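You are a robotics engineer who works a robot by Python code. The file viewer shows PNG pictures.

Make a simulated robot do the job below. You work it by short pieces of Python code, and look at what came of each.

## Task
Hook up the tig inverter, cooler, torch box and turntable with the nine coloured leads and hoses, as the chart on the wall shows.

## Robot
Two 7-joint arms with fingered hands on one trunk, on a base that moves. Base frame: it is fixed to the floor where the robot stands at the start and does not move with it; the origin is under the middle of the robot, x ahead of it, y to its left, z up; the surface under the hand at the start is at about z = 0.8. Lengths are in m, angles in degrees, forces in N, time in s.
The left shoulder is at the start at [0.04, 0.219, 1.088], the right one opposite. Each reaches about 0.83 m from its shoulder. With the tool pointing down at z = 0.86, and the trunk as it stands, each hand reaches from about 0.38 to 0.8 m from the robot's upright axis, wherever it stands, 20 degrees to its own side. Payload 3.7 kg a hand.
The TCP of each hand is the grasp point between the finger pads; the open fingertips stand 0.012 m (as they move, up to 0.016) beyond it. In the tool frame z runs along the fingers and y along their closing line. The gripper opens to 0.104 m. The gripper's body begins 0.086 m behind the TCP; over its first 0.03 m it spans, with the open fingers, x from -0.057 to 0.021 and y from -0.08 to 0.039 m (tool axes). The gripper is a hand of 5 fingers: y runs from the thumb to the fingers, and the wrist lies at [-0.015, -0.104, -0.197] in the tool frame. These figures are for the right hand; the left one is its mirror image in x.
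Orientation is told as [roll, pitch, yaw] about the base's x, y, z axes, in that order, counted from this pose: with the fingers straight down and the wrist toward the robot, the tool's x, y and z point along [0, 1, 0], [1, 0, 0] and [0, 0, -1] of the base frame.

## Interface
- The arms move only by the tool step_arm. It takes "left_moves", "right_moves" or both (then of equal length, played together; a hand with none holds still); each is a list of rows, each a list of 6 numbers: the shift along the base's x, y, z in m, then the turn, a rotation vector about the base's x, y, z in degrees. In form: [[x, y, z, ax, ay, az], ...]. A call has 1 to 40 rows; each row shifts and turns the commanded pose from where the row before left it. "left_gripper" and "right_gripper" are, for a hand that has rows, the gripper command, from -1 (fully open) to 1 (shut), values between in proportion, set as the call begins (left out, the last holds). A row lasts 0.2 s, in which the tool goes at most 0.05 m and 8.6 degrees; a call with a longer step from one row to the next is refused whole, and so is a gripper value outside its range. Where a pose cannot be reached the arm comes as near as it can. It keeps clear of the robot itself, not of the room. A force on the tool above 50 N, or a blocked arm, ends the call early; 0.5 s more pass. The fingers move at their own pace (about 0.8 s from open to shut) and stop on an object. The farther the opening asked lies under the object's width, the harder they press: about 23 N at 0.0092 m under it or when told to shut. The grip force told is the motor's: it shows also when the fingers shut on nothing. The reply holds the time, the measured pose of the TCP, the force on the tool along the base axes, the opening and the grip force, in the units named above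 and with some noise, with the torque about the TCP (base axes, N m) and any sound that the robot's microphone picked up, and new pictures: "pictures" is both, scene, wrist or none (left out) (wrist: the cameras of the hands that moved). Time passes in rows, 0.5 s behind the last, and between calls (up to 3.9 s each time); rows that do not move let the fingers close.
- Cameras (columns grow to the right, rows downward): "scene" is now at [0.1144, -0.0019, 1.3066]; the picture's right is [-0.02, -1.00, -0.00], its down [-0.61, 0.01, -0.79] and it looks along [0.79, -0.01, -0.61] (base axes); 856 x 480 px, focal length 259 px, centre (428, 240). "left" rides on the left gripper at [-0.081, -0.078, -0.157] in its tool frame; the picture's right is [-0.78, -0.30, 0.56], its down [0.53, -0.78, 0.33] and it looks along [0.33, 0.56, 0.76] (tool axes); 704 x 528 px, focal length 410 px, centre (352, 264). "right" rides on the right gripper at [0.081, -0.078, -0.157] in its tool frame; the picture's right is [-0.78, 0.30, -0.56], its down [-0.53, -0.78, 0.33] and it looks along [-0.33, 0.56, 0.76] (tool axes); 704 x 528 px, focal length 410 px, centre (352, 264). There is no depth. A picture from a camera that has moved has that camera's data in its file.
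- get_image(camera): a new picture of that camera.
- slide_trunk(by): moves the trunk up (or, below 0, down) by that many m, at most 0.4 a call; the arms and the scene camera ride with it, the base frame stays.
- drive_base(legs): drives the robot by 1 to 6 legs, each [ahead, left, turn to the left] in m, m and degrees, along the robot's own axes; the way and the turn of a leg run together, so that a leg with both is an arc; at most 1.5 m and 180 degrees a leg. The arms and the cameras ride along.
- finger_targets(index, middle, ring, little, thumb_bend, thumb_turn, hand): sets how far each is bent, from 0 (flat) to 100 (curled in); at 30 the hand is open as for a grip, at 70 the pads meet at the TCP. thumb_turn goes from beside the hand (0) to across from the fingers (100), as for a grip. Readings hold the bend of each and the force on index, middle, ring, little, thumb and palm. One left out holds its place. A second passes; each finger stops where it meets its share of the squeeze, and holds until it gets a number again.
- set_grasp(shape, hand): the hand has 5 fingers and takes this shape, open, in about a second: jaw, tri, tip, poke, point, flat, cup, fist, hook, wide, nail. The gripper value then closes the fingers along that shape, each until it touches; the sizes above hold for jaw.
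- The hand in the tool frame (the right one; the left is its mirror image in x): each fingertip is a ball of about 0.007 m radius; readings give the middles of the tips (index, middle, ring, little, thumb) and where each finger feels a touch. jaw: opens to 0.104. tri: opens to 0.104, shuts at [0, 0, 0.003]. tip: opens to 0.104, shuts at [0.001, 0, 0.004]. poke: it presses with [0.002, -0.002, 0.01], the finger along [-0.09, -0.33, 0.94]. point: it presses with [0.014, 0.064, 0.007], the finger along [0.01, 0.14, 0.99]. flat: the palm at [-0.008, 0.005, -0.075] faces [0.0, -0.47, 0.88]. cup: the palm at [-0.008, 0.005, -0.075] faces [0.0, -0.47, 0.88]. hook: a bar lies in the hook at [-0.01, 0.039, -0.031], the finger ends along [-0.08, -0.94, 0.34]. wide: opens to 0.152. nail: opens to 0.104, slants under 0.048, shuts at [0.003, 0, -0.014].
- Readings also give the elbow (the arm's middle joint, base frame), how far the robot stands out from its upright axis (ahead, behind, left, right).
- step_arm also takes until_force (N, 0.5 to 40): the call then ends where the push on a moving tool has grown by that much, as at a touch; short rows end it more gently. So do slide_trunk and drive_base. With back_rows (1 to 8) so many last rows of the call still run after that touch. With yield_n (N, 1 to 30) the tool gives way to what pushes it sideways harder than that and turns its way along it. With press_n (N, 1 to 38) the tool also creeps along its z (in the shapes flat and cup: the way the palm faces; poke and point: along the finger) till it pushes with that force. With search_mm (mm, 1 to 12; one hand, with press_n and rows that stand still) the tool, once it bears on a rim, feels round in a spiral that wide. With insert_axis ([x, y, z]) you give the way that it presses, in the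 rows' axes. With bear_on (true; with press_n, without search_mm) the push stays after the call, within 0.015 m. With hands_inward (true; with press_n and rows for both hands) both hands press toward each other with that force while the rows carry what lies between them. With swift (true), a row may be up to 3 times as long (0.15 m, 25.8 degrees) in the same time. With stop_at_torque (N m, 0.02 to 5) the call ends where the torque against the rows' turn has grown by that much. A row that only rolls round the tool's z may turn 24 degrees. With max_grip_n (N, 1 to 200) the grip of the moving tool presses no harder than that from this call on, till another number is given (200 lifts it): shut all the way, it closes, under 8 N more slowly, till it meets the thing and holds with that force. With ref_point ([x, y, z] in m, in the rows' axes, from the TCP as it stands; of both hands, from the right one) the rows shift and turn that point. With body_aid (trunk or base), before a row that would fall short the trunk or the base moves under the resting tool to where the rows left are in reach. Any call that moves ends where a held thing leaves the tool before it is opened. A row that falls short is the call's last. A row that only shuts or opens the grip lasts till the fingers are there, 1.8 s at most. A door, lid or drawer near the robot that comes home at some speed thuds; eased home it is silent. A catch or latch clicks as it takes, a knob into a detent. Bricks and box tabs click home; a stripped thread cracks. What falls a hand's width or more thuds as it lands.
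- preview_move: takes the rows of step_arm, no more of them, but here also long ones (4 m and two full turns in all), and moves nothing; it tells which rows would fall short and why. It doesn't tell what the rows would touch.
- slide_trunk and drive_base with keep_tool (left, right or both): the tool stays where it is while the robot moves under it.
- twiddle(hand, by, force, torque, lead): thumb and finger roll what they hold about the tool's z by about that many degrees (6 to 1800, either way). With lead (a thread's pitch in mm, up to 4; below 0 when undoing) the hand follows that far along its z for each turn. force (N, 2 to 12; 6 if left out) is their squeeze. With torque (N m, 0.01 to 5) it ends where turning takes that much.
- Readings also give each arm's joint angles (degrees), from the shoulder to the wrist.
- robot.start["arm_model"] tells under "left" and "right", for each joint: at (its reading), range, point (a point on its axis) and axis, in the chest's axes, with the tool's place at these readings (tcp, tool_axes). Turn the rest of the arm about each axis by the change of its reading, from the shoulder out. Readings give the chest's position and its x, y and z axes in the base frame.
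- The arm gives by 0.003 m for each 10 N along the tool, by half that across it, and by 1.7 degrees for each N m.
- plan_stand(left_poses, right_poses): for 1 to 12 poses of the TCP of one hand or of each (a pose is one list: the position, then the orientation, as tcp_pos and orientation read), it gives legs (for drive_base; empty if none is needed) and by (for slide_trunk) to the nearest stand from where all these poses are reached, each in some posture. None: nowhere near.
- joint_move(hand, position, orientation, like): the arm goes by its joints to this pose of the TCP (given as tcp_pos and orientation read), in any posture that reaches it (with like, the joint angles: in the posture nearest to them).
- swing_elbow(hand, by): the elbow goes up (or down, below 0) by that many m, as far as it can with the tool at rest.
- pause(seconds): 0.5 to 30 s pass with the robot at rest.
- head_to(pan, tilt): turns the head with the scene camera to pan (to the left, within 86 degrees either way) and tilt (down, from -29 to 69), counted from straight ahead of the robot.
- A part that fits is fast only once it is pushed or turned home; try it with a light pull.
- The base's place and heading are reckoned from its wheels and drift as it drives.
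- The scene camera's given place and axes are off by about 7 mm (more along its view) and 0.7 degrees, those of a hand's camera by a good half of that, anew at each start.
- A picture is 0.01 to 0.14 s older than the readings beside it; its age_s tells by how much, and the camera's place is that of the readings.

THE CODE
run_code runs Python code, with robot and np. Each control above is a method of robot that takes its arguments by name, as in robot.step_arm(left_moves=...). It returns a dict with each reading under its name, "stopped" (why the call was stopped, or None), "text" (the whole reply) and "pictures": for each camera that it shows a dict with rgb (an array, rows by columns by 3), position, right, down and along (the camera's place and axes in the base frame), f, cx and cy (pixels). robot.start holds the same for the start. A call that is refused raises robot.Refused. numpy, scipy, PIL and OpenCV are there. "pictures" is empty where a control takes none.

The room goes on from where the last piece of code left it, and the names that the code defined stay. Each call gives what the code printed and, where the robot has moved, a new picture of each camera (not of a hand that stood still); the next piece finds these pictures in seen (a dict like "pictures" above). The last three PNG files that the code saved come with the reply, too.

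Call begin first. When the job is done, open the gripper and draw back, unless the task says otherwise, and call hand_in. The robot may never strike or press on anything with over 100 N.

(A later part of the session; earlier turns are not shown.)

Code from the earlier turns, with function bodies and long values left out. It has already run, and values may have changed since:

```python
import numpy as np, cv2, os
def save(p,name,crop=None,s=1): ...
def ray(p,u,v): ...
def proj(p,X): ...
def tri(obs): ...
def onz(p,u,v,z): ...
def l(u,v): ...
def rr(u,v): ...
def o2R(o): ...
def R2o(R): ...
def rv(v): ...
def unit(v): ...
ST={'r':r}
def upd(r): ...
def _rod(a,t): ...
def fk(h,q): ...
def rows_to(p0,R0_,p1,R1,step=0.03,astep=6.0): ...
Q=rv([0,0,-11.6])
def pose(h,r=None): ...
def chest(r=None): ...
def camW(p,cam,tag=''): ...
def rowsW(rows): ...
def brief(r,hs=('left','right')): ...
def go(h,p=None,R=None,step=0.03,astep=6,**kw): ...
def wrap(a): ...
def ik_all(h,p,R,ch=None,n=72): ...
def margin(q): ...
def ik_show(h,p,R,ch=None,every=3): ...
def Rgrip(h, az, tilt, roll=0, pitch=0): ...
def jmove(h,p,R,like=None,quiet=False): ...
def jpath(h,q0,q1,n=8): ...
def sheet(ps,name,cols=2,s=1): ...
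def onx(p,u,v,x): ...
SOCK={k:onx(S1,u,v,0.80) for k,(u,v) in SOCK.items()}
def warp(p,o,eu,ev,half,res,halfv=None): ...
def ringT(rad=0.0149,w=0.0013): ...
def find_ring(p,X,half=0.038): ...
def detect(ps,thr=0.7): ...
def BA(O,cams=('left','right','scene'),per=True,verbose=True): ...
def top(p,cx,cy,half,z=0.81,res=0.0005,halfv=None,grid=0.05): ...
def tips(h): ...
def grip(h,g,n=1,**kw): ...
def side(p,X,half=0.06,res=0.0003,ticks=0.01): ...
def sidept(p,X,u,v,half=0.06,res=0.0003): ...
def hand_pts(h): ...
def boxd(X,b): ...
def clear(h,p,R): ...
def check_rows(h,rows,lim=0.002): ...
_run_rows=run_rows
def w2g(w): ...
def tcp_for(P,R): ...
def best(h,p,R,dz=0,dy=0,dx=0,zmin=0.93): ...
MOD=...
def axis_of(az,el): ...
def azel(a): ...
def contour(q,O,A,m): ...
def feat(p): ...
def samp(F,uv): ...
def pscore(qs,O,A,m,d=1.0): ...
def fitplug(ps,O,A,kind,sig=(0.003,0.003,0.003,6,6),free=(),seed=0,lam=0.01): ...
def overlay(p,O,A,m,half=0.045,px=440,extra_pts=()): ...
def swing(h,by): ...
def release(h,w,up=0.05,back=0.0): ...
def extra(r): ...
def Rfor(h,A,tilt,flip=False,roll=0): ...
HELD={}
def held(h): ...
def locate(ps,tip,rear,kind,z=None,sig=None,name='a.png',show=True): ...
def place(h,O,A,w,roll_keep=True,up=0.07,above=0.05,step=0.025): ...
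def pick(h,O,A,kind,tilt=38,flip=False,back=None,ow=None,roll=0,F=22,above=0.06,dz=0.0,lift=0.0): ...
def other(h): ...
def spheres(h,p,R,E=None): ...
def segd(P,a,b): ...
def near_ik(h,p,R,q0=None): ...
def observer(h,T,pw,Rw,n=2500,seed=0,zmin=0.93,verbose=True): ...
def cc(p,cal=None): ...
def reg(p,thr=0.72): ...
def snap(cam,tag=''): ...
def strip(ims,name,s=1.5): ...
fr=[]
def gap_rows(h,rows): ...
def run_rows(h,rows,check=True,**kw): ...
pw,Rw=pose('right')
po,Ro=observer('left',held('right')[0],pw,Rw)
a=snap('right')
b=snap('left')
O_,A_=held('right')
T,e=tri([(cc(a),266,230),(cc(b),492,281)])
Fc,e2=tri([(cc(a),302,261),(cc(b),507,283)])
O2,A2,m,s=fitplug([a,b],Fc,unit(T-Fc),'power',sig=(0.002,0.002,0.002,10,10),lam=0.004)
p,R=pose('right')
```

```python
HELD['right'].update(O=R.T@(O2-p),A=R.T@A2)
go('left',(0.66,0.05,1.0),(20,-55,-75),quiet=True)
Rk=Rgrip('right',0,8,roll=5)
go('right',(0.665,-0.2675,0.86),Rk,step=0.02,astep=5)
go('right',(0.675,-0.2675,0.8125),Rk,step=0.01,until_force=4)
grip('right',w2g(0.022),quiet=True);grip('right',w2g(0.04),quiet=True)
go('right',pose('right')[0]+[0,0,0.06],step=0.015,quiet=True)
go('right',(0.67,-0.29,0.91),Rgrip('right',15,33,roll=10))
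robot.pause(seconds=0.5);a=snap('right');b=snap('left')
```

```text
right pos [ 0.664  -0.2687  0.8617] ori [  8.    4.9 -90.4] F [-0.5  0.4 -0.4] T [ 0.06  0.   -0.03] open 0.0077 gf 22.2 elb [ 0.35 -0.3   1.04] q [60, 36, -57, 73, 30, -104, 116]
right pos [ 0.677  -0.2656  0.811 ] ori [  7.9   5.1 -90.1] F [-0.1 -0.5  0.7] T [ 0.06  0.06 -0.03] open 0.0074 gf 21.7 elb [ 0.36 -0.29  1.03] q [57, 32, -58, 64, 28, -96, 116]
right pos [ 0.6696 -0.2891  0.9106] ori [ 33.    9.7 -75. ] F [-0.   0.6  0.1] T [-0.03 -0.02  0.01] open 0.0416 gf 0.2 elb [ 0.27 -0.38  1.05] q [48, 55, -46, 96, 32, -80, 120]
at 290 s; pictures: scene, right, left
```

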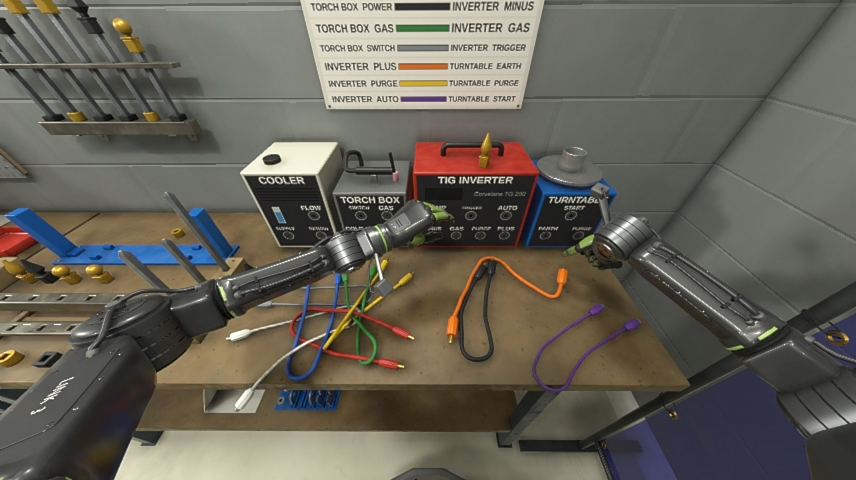

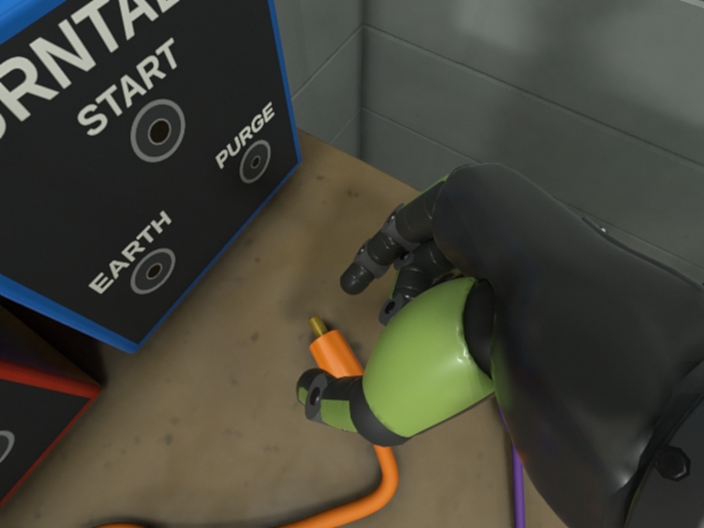

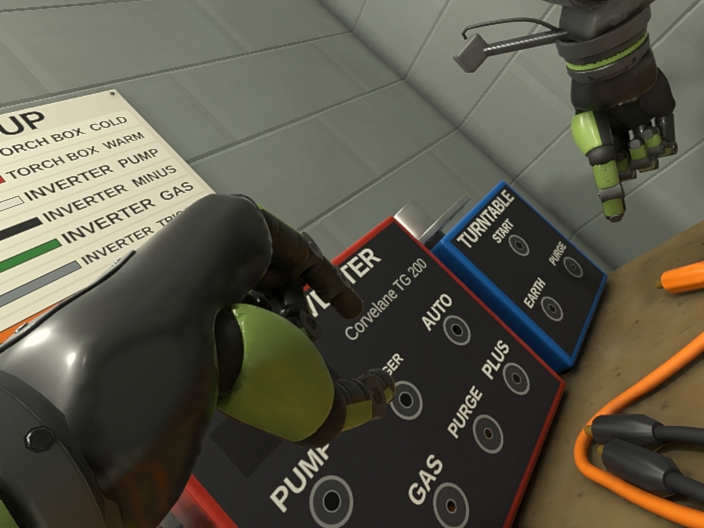

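```python
T=onz(cc(a),313,319,0.812);B=onz(cc(a),348,368,0.812);A_=unit(T-B)
O2,A2,m,s=fitplug([a,b],T-0.018*A_,A_,'power',sig=(0.002,0.002,0.001,5,3));print(O2,azel(A2),s)
sheet([overlay(p,O2,A2,m) for p in(a,b)],'a.png')
for t in(30,):
    for ro in(0,10):
        R=Rfor('right',A2,t,roll=ro);print(near_ik('right',O2-0.02*A2,R))
```

```text
[ 0.6923 -0.2981  0.8119] (np.float64(-27.052574891738427), np.float64(-0.312146649189606)) 0.59
(np.float64(14.072971875497672), array([  58.0437,   30.4018,  -67.4123,   63.6118,   20.975 , -100.927 ,  155.6008]), array([ 0.3637, -0.2734,  1.024 ]))
(np.float64(17.23627575927496), array([ 51.9996,  33.6201, -55.3146,  69.9354,  20.2039, -97.7637, 154.3779]), array([ 0.342 , -0.2908,  1.008 ]))
at 290 s; pictures: a.png
```

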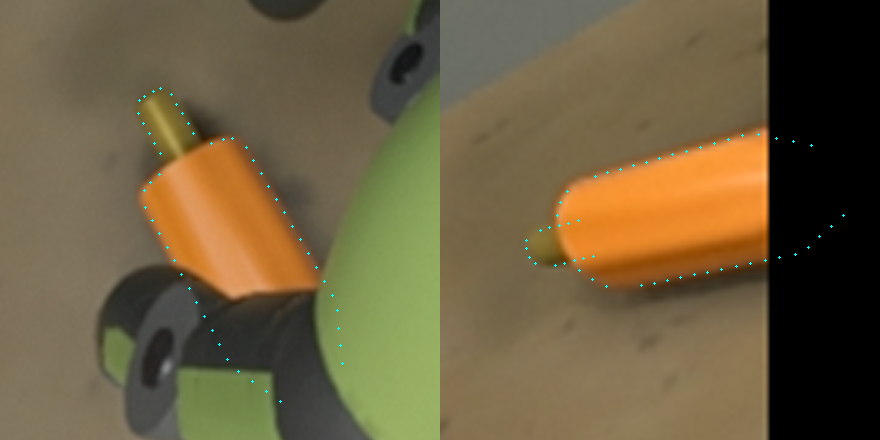

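```python
def touch(h):
    r=ST['r'];t=r.get(h+'_touch');ff=r[h+'_finger forces']
    print('   t=%.0f open %.1f'%(r['clock'],r[h+'_opening']*1000),' '.join('%s(%.0fN)%s'%(n,f,np.round(np.array(x)*1000).astype(int).tolist()) for n,x,f in zip('IMRLT',t or [],ff) if x is not None))
upd(robot.set_grasp(shape='tri',hand='right'))
pick('right',O2,axis_of(azel(A2)[0],0),'power',tilt=30,back=0.021,ow=0.036,dz=0.001,F=20);touch('right')
c0=snap('right')
go('right',pose('right')[0]+[0,0,0.05],step=0.015,quiet=True);touch('right')
def hold_pose(h,O,A,roll):
    "tool pose that puts the held plug at O,A; roll about the plug as in Rgrip"
    a=HELD[h]['A'];s=1 if h=='right' else -1
    y=unit(np.array([0,1.,0])-a[1]*a);Mt=np.c_[a,y,np.cross(a,y)]
    az,el=azel(A);Rb=rv([0,0,az])@rv([0,-el,0])@rv([roll*s,0,0]);yw=Rb@np.array([0,-s,0.]);Mw=np.c_[A,yw,np.cross(A,yw)]
    R=Mw@Mt.T;return np.asarray(O)-R@HELD[h]['O'],R
XP=np.array([1.,0,0])
p,R=hold_pose('right',SOCK['EARTH']-[0.035,0,0],XP,15)
go('right',p,R,step=0.02,astep=5);touch('right')
for i in range(2): upd(robot.pause(seconds=2));touch('right')
a=snap('right');b=snap('left')
O3,A3,m,s=fitplug([a,b],*held('right'),'power',sig=(0.002,0.002,0.003,8,8),lam=0.004);print(O3-held('right')[0],azel(A3),s)
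sheet([overlay(p,O3,A3,m) for p in(a,b)]+[c0['rgb'][100:540,130:570]],'a.png',3)
```

```text
right pos [ 0.671  -0.2894  0.8176] ori [  30.3   -0.3 -117.6] F [-0.8 -2.1  6.3] T [-0.09  0.06  0.04] open 0.0185 gf 13.8 elb [ 0.35 -0.26  1.  ] q [52, 28, -54, 66, 9, -104, 150]
   tips [ 0.0086  0.0177  0.0036 -0.0008 -0.0204  0.0029] ff [0.0, 7.2, 0.0, 0.0, 0.7, 0.0]
   t=297 open 18.5 M(7N)[-12, 14, 11] T(1N)[0, -13, 4]
   t=298 open 17.0 I(8N)[8, 12, 6] M(9N)[-8, 11, 3] T(17N)[0, -12, 4]
right pos [ 0.7371 -0.2713  0.8668] ori [ 30.3  15.  -90.7] F [-0.1 -0.8  0.5] T [-0.02 -0.02 -0.02] open 0.0164 gf 19.9 elb [ 0.35 -0.3   1.03] q [56, 36, -48, 70, 25, -83, 126]
   t=300 open 16.4 I(8N)[8, 10, 6] M(10N)[-9, 12, 4] T(18N)[-1, -11, 3]
   t=302 open 16.3 I(9N)[7, 11, 6] M(10N)[-9, 11, 4] T(19N)[0, -12, 3]
   t=304 open 16.4 I(9N)[7, 11, 5] M(11N)[-10, 11, 2] T(19N)[-1, -13, 3]
[-0.0017 -0.0001 -0.0017] (np.float64(1.7257779328640135), np.float64(-4.091893679175886)) 0.605
at 304 s; pictures: scene, right, a.png
```

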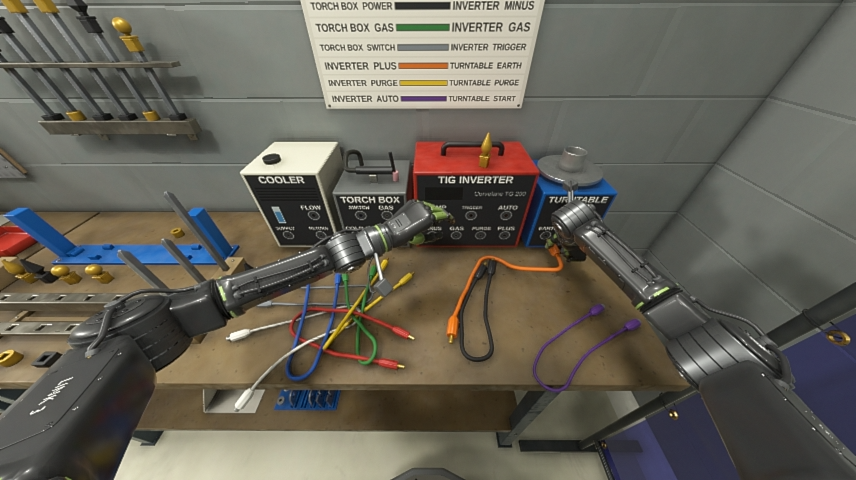

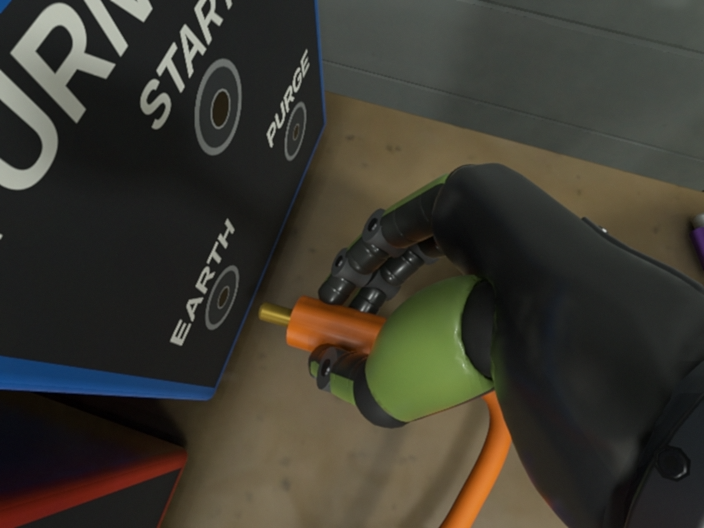

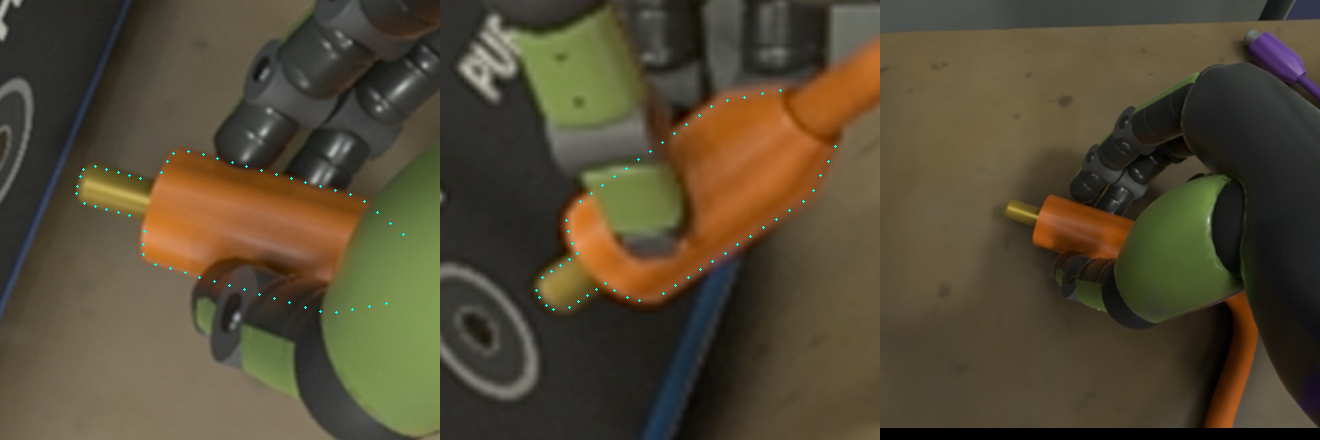

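```python
XP=axis_of(-0.13,0)
def measure(h,sig=(0.0015,0.0015,0.002,4,5),name='a.png',cams=None,show=True):
    ps=[snap(c) for c in (cams or(h,other(h)))];k=HELD[h]['kind']
    O,A,m,s=fitplug(ps,*held(h),k,sig=sig,lam=0.006)
    p,R=pose(h);HELD[h].update(O=R.T@(O-p),A=R.T@A);HELD[h]['ps']=ps
    if show:sheet([overlay(x,O,A,m,half=0.04) for x in ps],name,len(ps))
    return O,A,s
def align(h,sock,gap=0.004,n=3,tol=0.0005,cams=None,first=(0.002,0.002,0.003,7,8)):
    Lp=MOD[HELD[h]['kind']]['Lp'];tgt=SOCK[sock]-gap*XP
    for i in range(n+1):
        O,A,s=measure(h,sig=first if i==0 else(0.001,0.001,0.0015,3,3),cams=cams);T=O+Lp*A;e=tgt-T
        ax=np.cross(A,XP);ang=np.degrees(np.arcsin(np.linalg.norm(ax)))
        print('   tip err mm',(e*1000).round(1),'az,el',np.round(azel(A),1),'score',s)
        if i==n or(np.hypot(e[1],e[2])<tol and abs(e[0])<0.002 and ang<2.0):break
        w=unit(ax)*ang*(ang>1.0);p,R=pose(h);p2=tgt+rv(w)@(p-T)
        k=int(max(1,np.ceil(np.linalg.norm(p2-p)/0.012),np.ceil(ang/4)))
        run_rows(h,[list((p2-p)/k)+list(w/k)]*k+[[0]*6],quiet=True)
    return e,ang
print(clear('right',*hold_pose('right',SOCK['EARTH'],XP,15))[:3])
align('right','EARTH');touch('right')
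```

```text
[(np.float64(0.0185), 'cam', 'disc'), (np.float64(0.0222), 'cam', 'inverter'), (np.float64(0.0245), 'index', 'turntable')]
   tip err mm [15.4 -0.1  1.3] az,el [ 1.2 -4.2] score 0.611
   tip err mm [0.7 0.2 0.9] az,el [ 0.6 -0. ] score 0.627
   tip err mm [-0.2 -0.1  1. ] az,el [ 0.7 -0.3] score 0.621
   tip err mm [-0.6 -0.5 -0.5] az,el [ 0.4 -0.3] score 0.609
   t=306 open 16.9 I(9N)[7, 10, 7] M(11N)[-9, 10, 4] T(19N)[0, -12, 3]
at 306 s; pictures: scene, right, a.png
```

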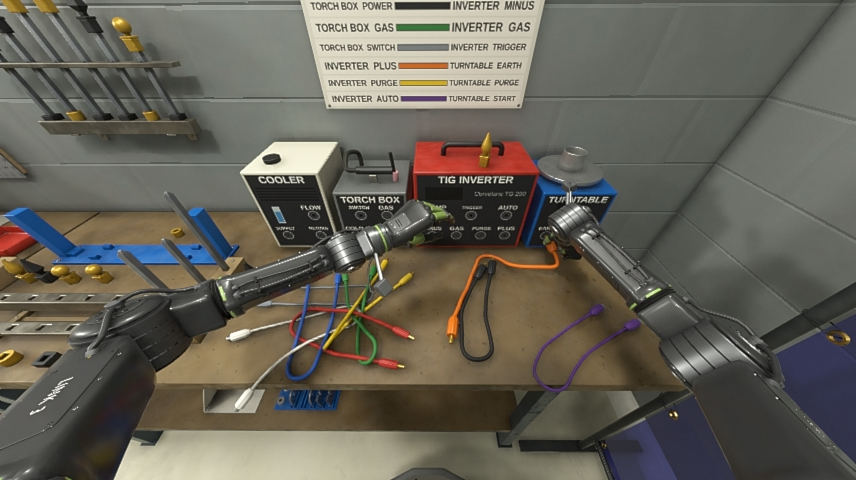

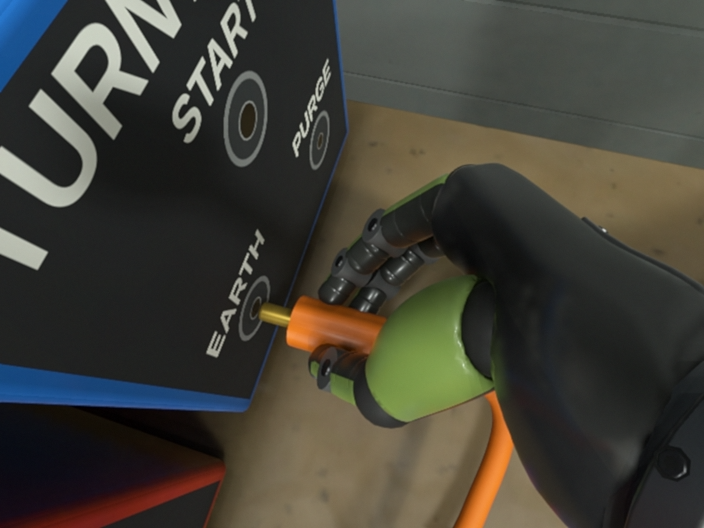

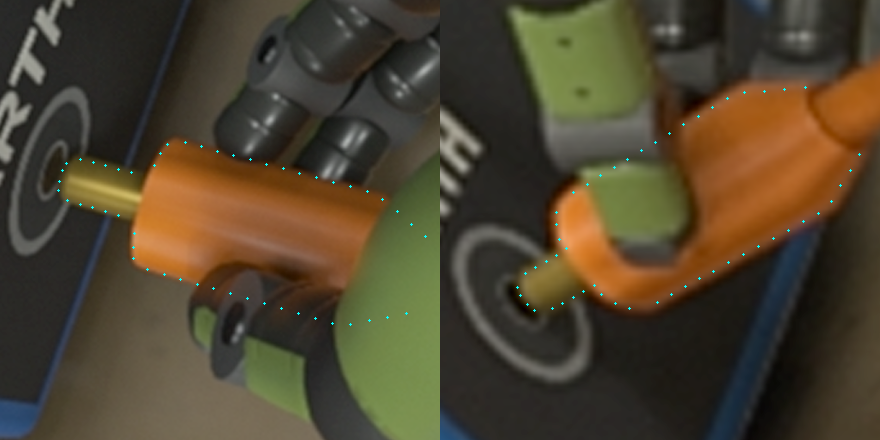

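```python
p0=pose('right')[0]
r=run_rows('right',[list(0.002*XP)+[0,0,0]]*12,until_force=6);touch('right');print('travel',(pose('right')[0]-p0)*1000)
O,A,s=measure('right');print('face gap mm',((SOCK['EARTH']-O)*1000).round(1),azel(A))
```

```text
right pos [ 0.7645 -0.2719  0.8661] ori [ 34.3  14.9 -91.1] F [ 0.6 -0.2 -0.4] T [-0.04 -0.03 -0.03] open 0.017 gf 19.8 elb [ 0.36 -0.28  1.03] q [57, 32, -48, 63, 22, -78, 128]
STOPPED: stopped in row 9 (right hand): the force on the tool changed by as much as was asked; the commanded pose now lies on the row's line, as far along as the tool got
   t=308 open 17.0 I(9N)[6, 10, 5] M(11N)[-9, 11, 4] T(19N)[-2, -12, 3]
travel [11.8735 -1.6461 -0.4   ]
face gap mm [ 9.3  0.2 -0.7] (np.float64(3.3036183425666117), np.float64(0.6058868633451734))
at 308 s; pictures: scene, right, a.png
```

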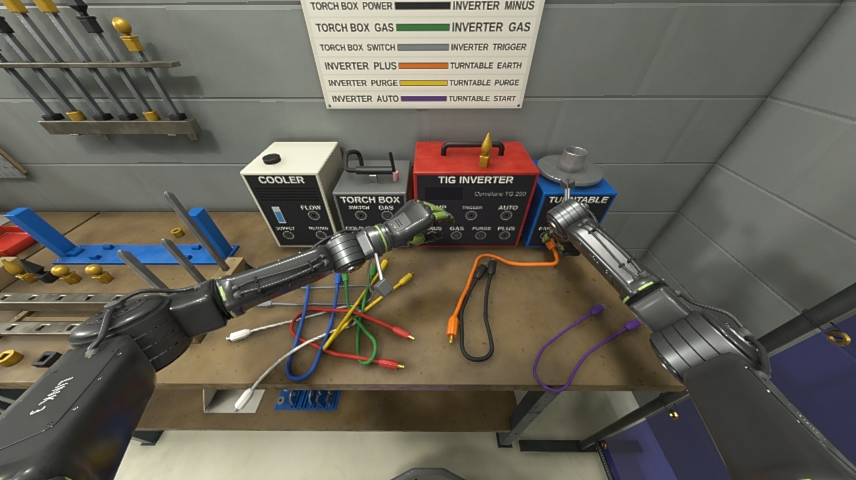

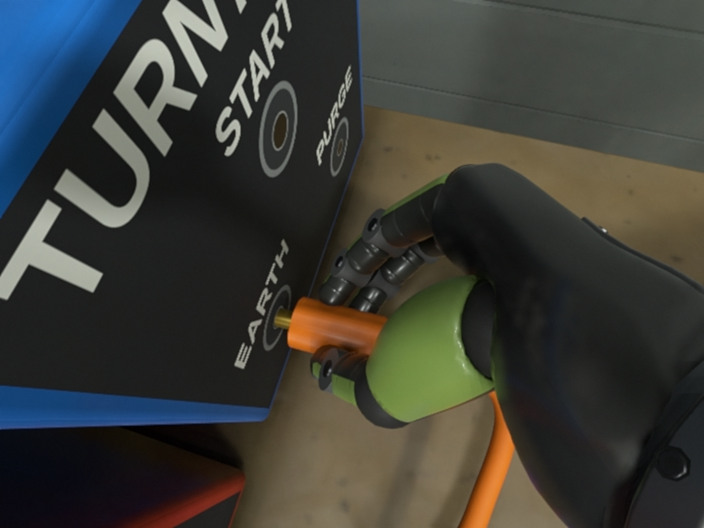

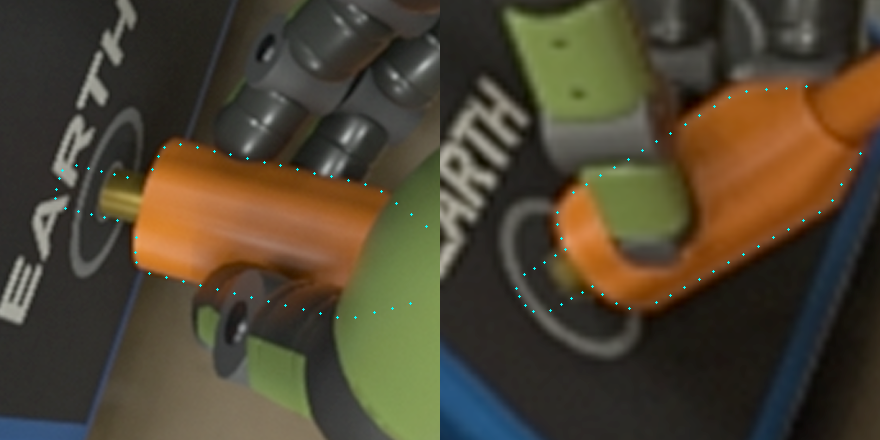

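```python
p0=pose('right')[0]
r=run_rows('right',[list(0.0015*XP)+[0,0,0]]*12,until_force=15,max_grip_n=30,g=1.0);touch('right');print('travel',(pose('right')[0]-p0)*1000)
O,A,s=measure('right',sig=(0.003,0.0015,0.0015,4,4));print('face gap mm',((SOCK['EARTH']-O)*1000).round(1),azel(A));print(r['text'][-600:])
```

```text
right pos [ 0.7706 -0.2733  0.8656] ori [ 34.2  15.  -91.1] F [-6.  -0.8  0. ] T [ 0.01 -0.05 -0.01] open 0.0162 gf 22.7 elb [ 0.36 -0.28  1.03] q [58, 31, -48, 60, 21, -77, 126]
STOPPED: stopped in row 10 (right hand): the force on the tool changed by as much as was asked; the commanded pose now lies on the row's line, as far along as the tool got
   t=310 open 16.2 I(11N)[6, 10, 5] M(12N)[-8, 11, 3] T(21N)[-3, -12, 2]
travel [ 6.1064 -1.4008 -0.5   ]
face gap mm [4.3 0.8 0.5] (np.float64(0.8555298677734219), np.float64(-0.6277469892879922))
.9, 60.1, 21.4, -76.9, 126.5]
right_elbow: [0.3009, -0.3467, 1.0311]
right joints allow a turn about the tool's z of: [40.0, -150.0]
trunk travel left (down, up): [-0.405, 0.067]
robot x, y, heading: [0.0898, 0.0736, -11.5]
stands out: [0.711, 0.34, 0.453, 0.446]
chest position: [0.095, 0.0707, 1.1674]
chest axes: [[0.9802, -0.1982, -0.0019], [0.1982, 0.9802, 0.0007], [0.0017, -0.001, 1.0]]
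head pan, tilt: [0.0, 42.0]
stops so far: 1
stopped in row 10 (right hand): the force on the tool changed by as much as was asked; the commanded pose now lies on the row's line, as far along as the tool got
at 311 s; pictures: scene, right, a.png
```

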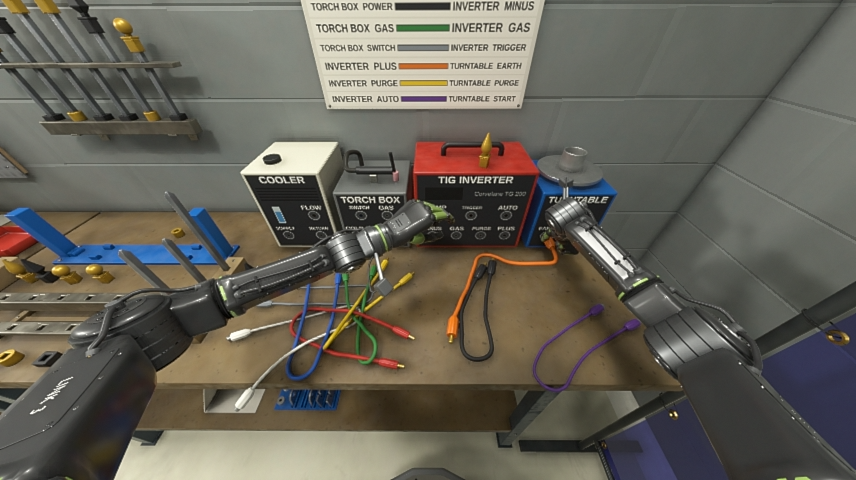

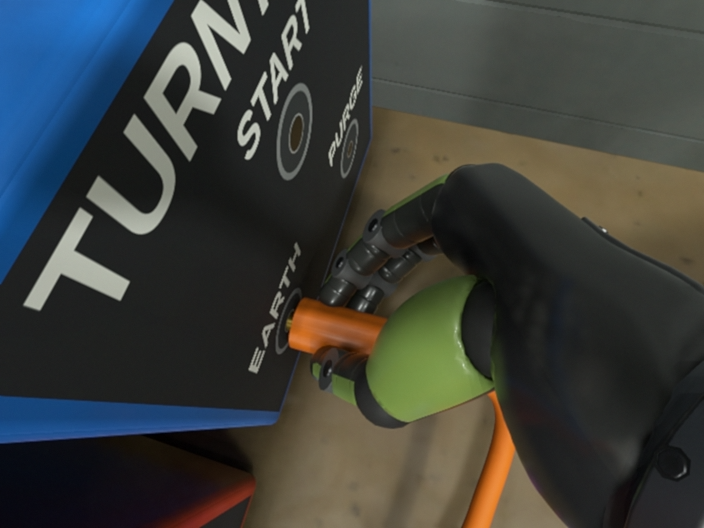

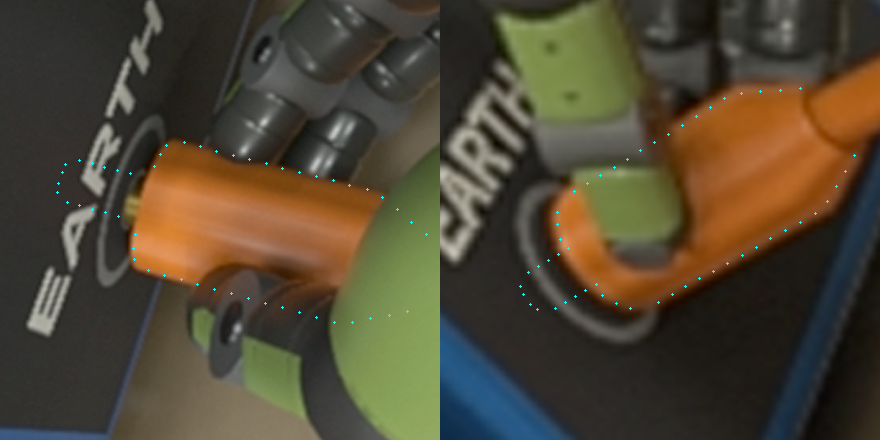

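```python
p0=pose('right')[0]
r=run_rows('right',[list(0.0012*XP)+[0,0,0]]*12,until_force=18);touch('right');print('travel',(pose('right')[0]-p0)*1000)
O,A,s=measure('right',sig=(0.003,0.0015,0.0015,4,4));print('face gap mm',((SOCK['EARTH']-O)*1000).round(1),azel(A))
```

```text
right pos [ 0.7797 -0.2712  0.8672] ori [ 33.7  14.9 -91.5] F [-18.4  -0.5   2.3] T [-0.    0.05 -0.08] open 0.017 gf 23.2 elb [ 0.37 -0.27  1.04] q [60, 28, -48, 55, 21, -75, 125]
  >> heard: snap
   t=313 open 17.0 I(11N)[6, 10, 5] M(12N)[-10, 12, 3] T(23N)[-6, -11, 2]
travel [9.0497 2.1639 1.6   ]
face gap mm [ 0.1 -0.4 -0.2] (np.float64(0.999454098021394), np.float64(-0.17237717728320978))
at 313 s; pictures: scene, right, a.png
```

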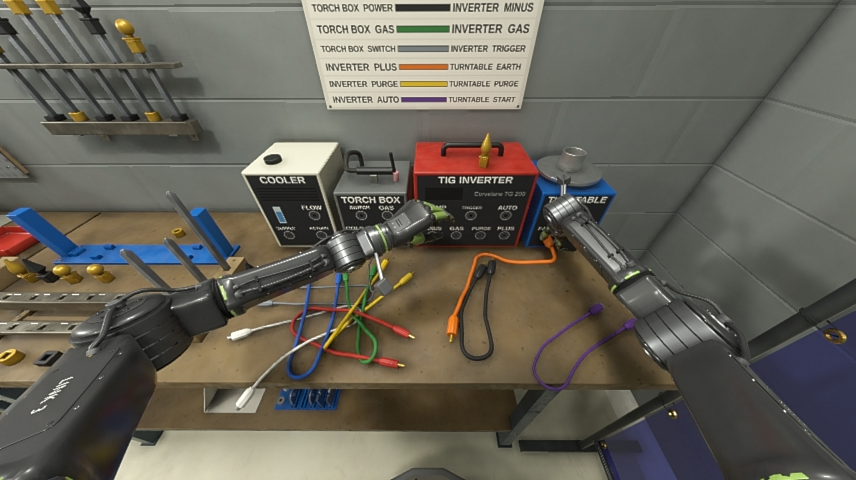

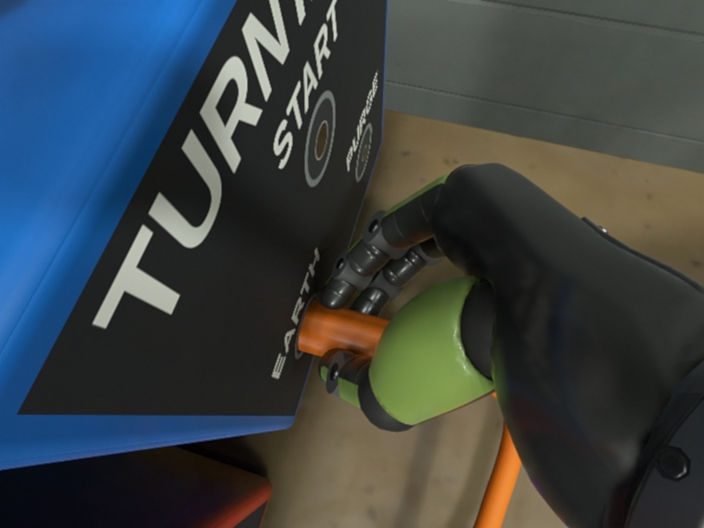

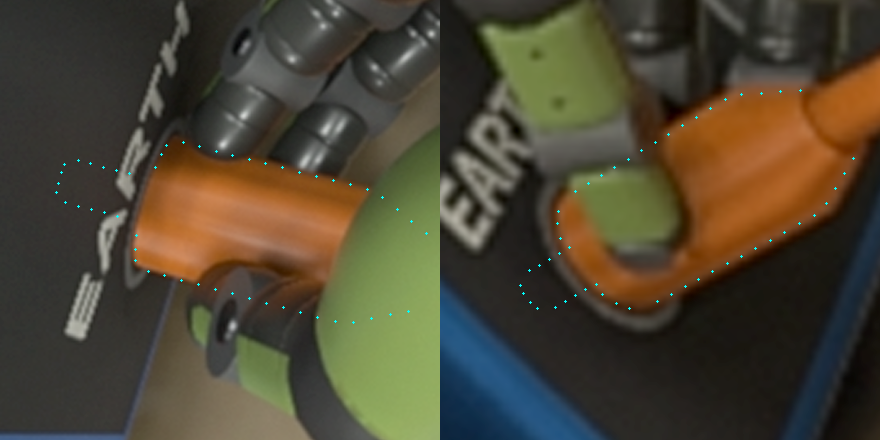

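```python
def fx(h):
    r=upd(robot.pause(seconds=0.5));return Q.T@np.array(r[h+'_mean force'] if h+'_mean force' in r else r[h+'_ft_force'])
for i in range(4):
    run_rows('right',[list(-0.0025*XP)+[0,0,0]],check=False,quiet=True);f=fx('right');print(f,pose('right')[0])
    if f[0]>2.5:break
O,A,s=measure('right',sig=(0.003,0.0015,0.0015,4,4));print('face gap mm',((SOCK['EARTH']-O)*1000).round(1),azel(A))
grip('right',w2g(0.034),quiet=True)
p,R=pose('right');go('right',p+[-0.03,0,0.055],R,step=0.012)
b=snap('left');save(b,'b.png',(420,180,704,420),3)
```

```text
[-16.0355  -0.6068   1.82  ] [ 0.7796 -0.2711  0.8673]
[-11.1166  -1.0467   1.21  ] [ 0.7791 -0.271   0.8673]
[-6.2237 -2.1555  0.87  ] [ 0.7783 -0.2711  0.867 ]
[-2.2556 -1.8922  0.53  ] [ 0.7779 -0.2705  0.8672]
face gap mm [-0.2 -0.6 -0.5] (np.float64(1.8393326175654328), np.float64(1.3636928406448994))
right pos [ 0.7463 -0.2709  0.923 ] ori [ 34.2  15.  -91.1] F [-0.2  0.7  0. ] T [-0.   -0.03  0.  ] open 0.0352 gf 0.1 elb [ 0.35 -0.31  1.04] q [58, 36, -44, 73, 23, -88, 126]
at 321 s; pictures: scene, right, a.png, b.png
```

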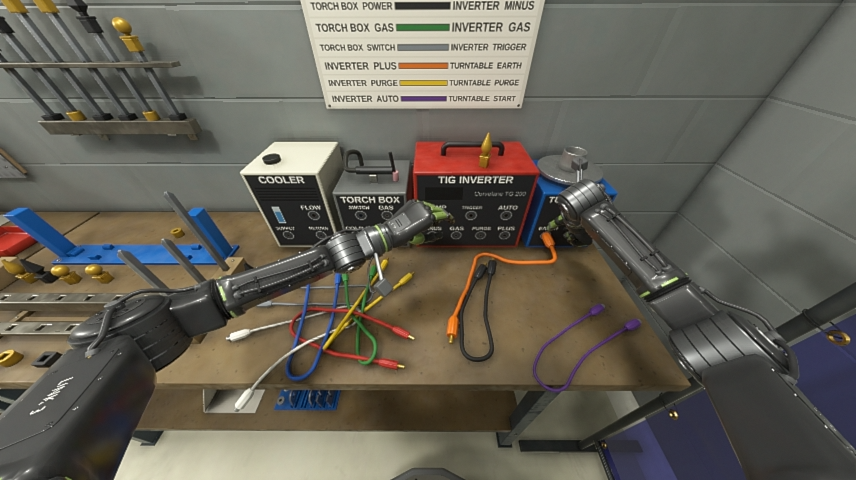

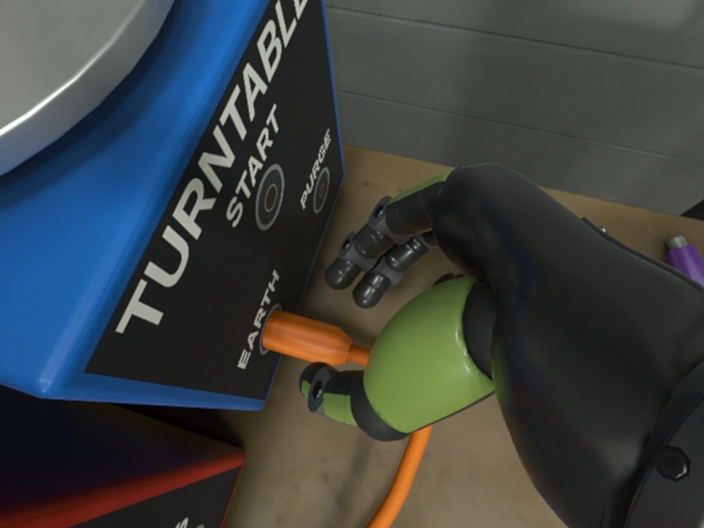

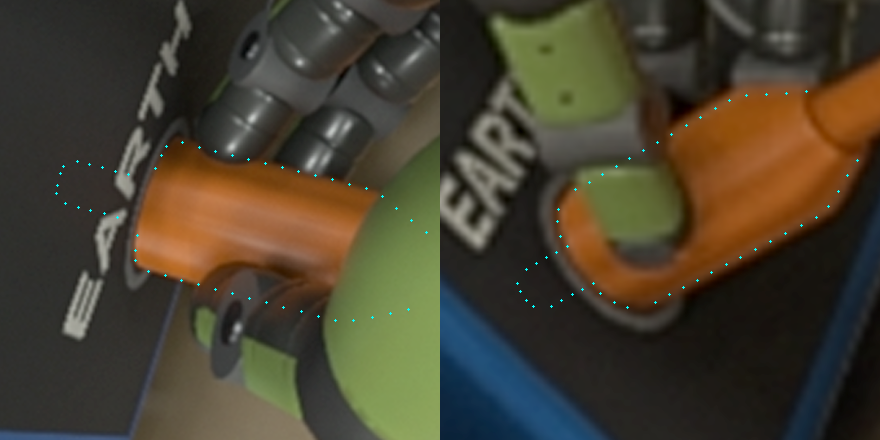

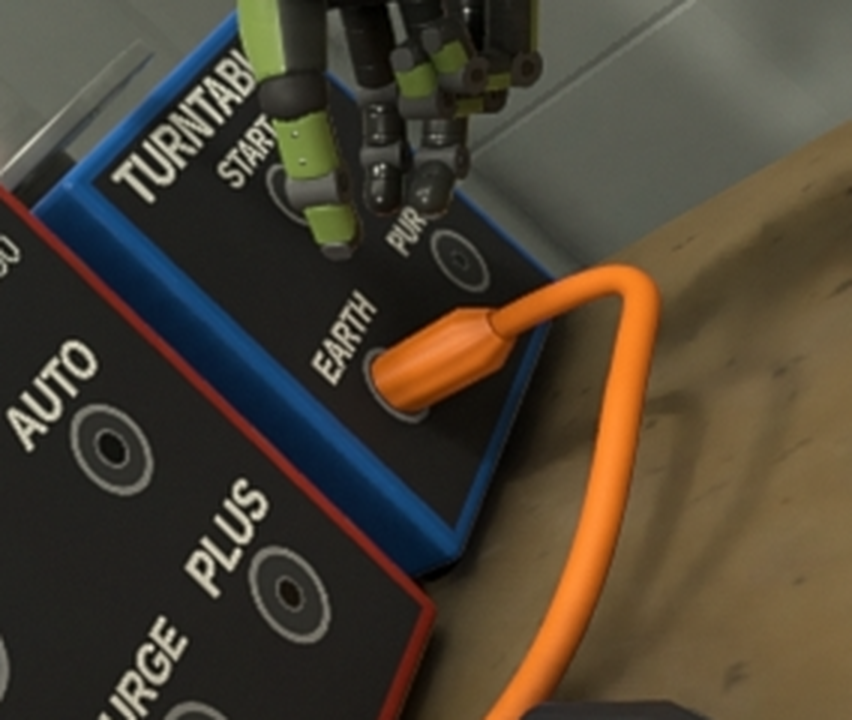

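```python
PARK={'left':((0.52,0.38,1.12),(0,-25,-20)),'right':((0.52,-0.20,1.12),(0,-25,20))}
def park(h):
    p,R=pose(h)
    if p[2]<1.0 or p[0]>0.66: go(h,(min(p[0],0.65),p[1],max(p[2],1.02)),R,quiet=True)
    go(h,*PARK[h],quiet=True)
park('left')
go('right',(0.65,-0.15,1.0),Rgrip('right',70,30),quiet=True)
go('right',(0.53,0.0,0.93),Rgrip('right',150,25))
robot.pause(seconds=0.5);a=snap('right');S=snap('scene')
save(top(a,0.52,0.02,0.08,z=0.812,res=0.00025,grid=0.02),'b.png')
```

```text
right pos [ 0.5303 -0.0014  0.9289] ori [24.9  0.4 60.3] F [ 0.4 -0.2 -0.2] T [ 0.   -0.02 -0.01] open 0.0352 gf 0.1 elb [ 0.34 -0.32  1.04] q [56, 39, -52, 94, 96, -74, -9]
at 332 s; pictures: scene, right, left, b.png
```

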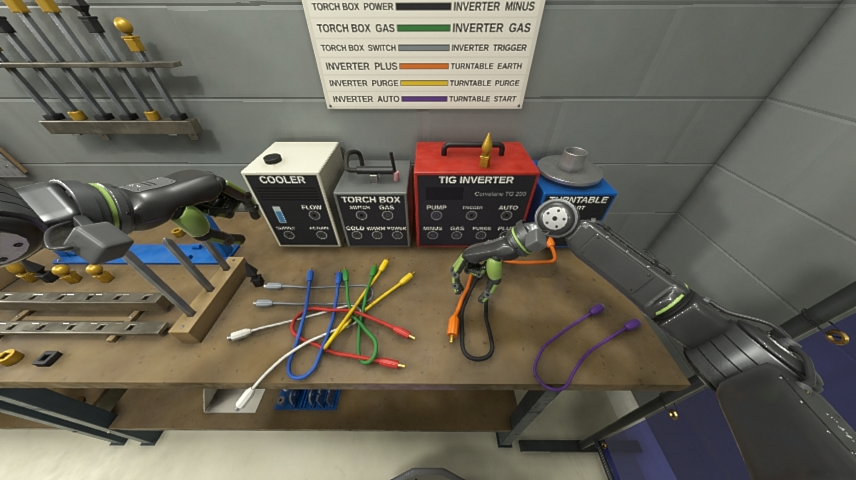

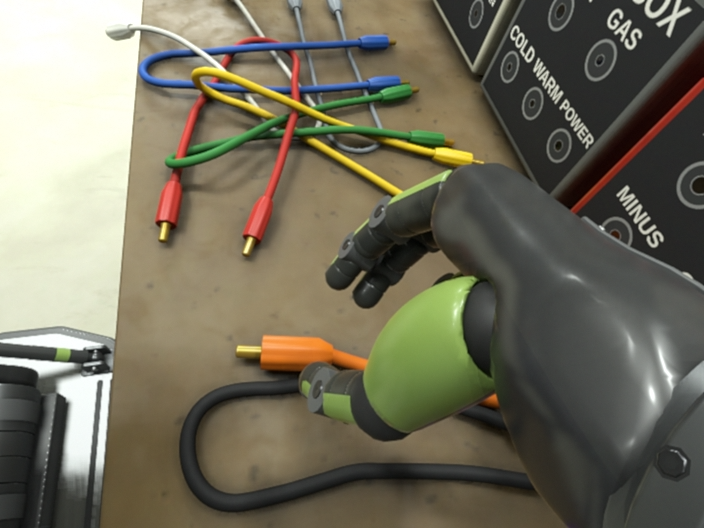

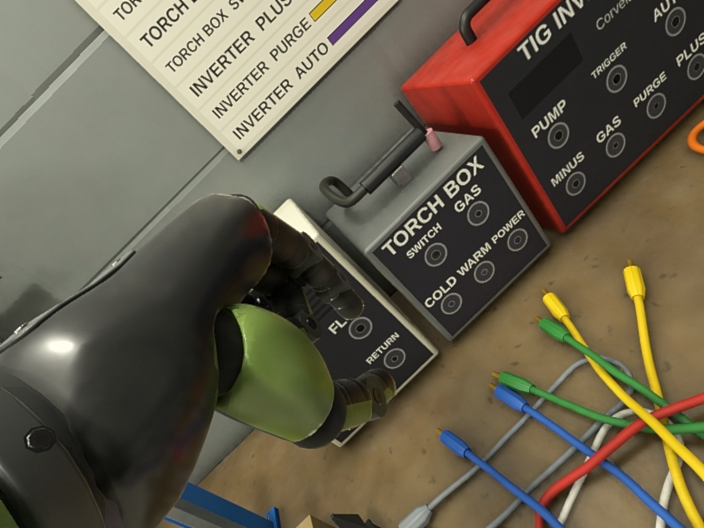

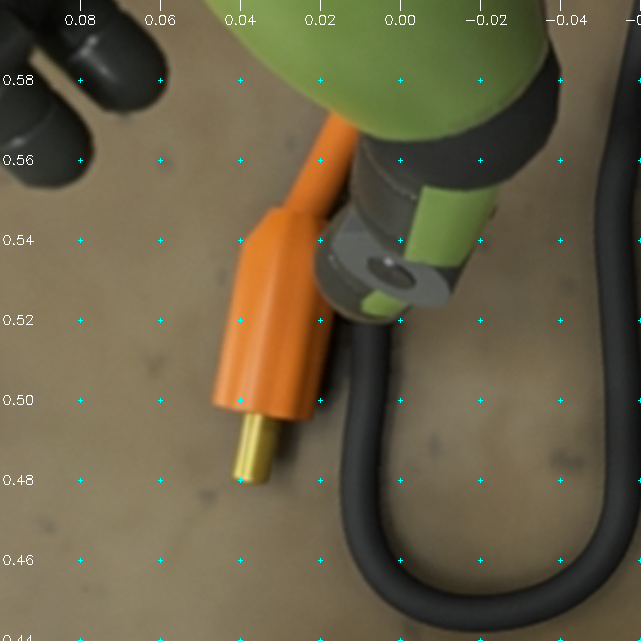

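```python
def tip_at(h,i,P,R):
    return np.asarray(P,float)-R@np.array(ST['r'][h+'_fingertips'][i])
Rn=Rgrip('right',165,20,roll=-15)
p=tip_at('right',4,(0.466,0.027,0.8085),Rn)
go('right',p+[0,0,0.04],Rn,quiet=True);go('right',p,Rn,step=0.008,until_force=3)
go('right',p+[0.003,-0.033,0],Rn,step=0.008,until_force=5)
go('right',p+[0,-0.025,0.03],Rn,quiet=True)
go('right',(0.53,-0.02,0.92),Rgrip('right',155,25),quiet=True)
robot.pause(seconds=0.5);a=snap('right')
O2,A2,m,s=fitplug([a],(0.497,0.034,0.812),axis_of(171,0),'power',sig=(0.003,0.003,0.0003,5,1));print(O2,azel(A2),s)
sheet([overlay(a,O2,A2,m,half=0.06)],'a.png',1)
```

```text
right pos [0.4753 0.0484 0.8186] ori [ 20.  -14.9  75. ] F [ 0.2 -0.8  1.3] T [-0.01  0.03  0.  ] open 0.0352 gf 0.0 elb [ 0.29 -0.31  0.97] q [38, 37, -53, 94, 98, -61, -40]
STOPPED: stopped in row 6 (right hand): the force on the tool changed by as much as was asked; the commanded pose now lies on the row's line, as far along as the tool got
right pos [0.4755 0.0171 0.8186] ori [ 20.2 -15.3  74.9] F [0.3 2.8 2.6] T [-0.03  0.03  0.01] open 0.0338 gf 0.1 elb [ 0.28 -0.32  0.97] q [36, 40, -50, 94, 102, -62, -44]
[0.497  0.0312 0.8119] (np.float64(172.0242764731338), np.float64(-0.32883766187856633)) 0.699
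at 340 s; pictures: scene, right, a.png
```

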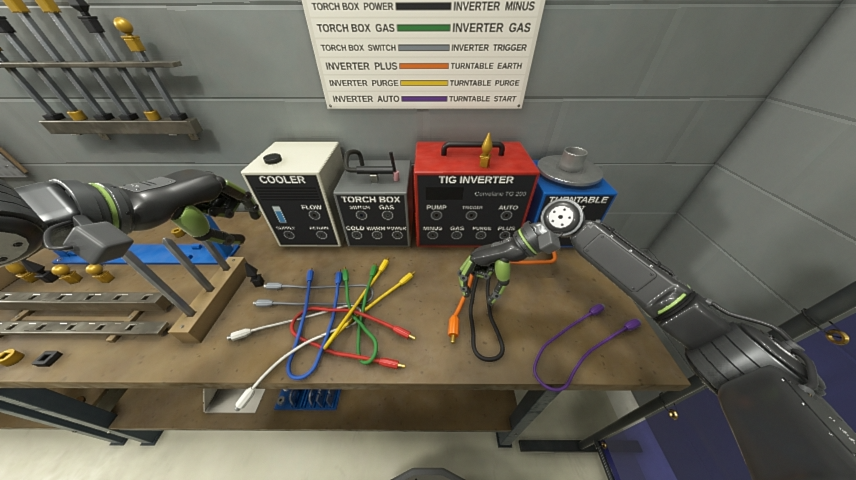

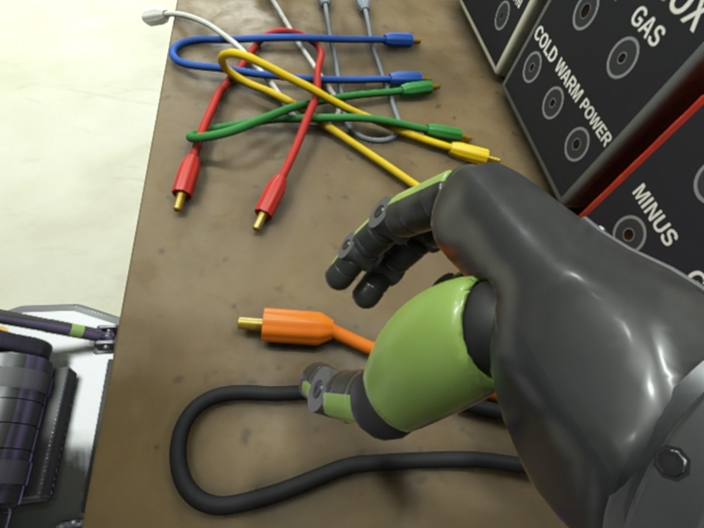

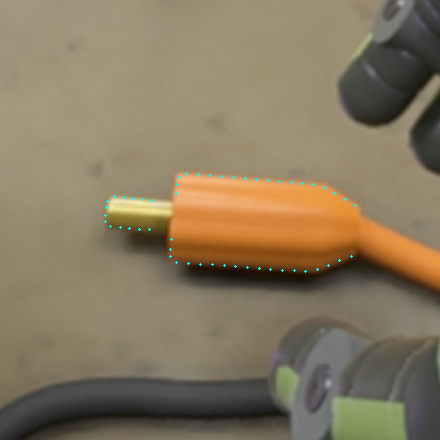

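```python
pick('right',O2,axis_of(azel(A2)[0],0),'power',tilt=32,back=0.023,ow=0.034,dz=0.001,roll=-5,F=30);touch('right')
fr=[]
go('right',pose('right')[0]+[0,0,0.06],step=0.015,quiet=True);touch('right')
for p,az,ro in [((0.55,0.0,1.02),160,0),((0.50,-0.14,1.02),120,0),((0.56,-0.12,0.97),70,5),((0.66,-0.13,0.92),25,10)]:
    go('right',p,Rgrip('right',az,32,roll=ro),step=0.025,astep=5,quiet=True);touch('right');fr.append(snap('scene')['rgb'][170:420,330:730])
strip(fr,'a.png')
```

```text
right pos [0.5197 0.0289 0.8166] ori [31.7 -5.2 82.1] F [0.3 1.7 3.3] T [ 0.06 -0.02 -0.03] open 0.0178 gf 3.1 elb [ 0.36 -0.24  0.99] q [52, 24, -57, 64, 104, -84, -46]
   tips [ 0.0098  0.0173  0.0037 -0.0002 -0.0183  0.0044] ff [1.1, 3.9, 0.0, 0.0, 1.6, 0.1]
   t=345 open 17.8 I(1N)[7, 12, 6] M(4N)[-12, 14, 11] T(2N)[0, -12, 4]
   t=346 open 16.3 I(9N)[6, 12, 6] M(10N)[-8, 12, 3] T(18N)[0, -10, 3]
   t=348 open 15.8 I(9N)[8, 11, 6] M(12N)[-9, 12, 3] T(21N)[-1, -11, 3]
   t=350 open 15.9 I(8N)[8, 11, 6] M(12N)[-10, 12, 4] T(20N)[-1, -11, 3]
   t=353 open 16.4 I(7N)[8, 10, 5] M(9N)[-8, 11, 3] T(15N)[0, -11, 4]
   t=356 open 16.5 I(7N)[7, 10, 5] M(9N)[-9, 11, 3] T(15N)[0, -11, 3]
at 356 s; pictures: scene, right, a.png
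```

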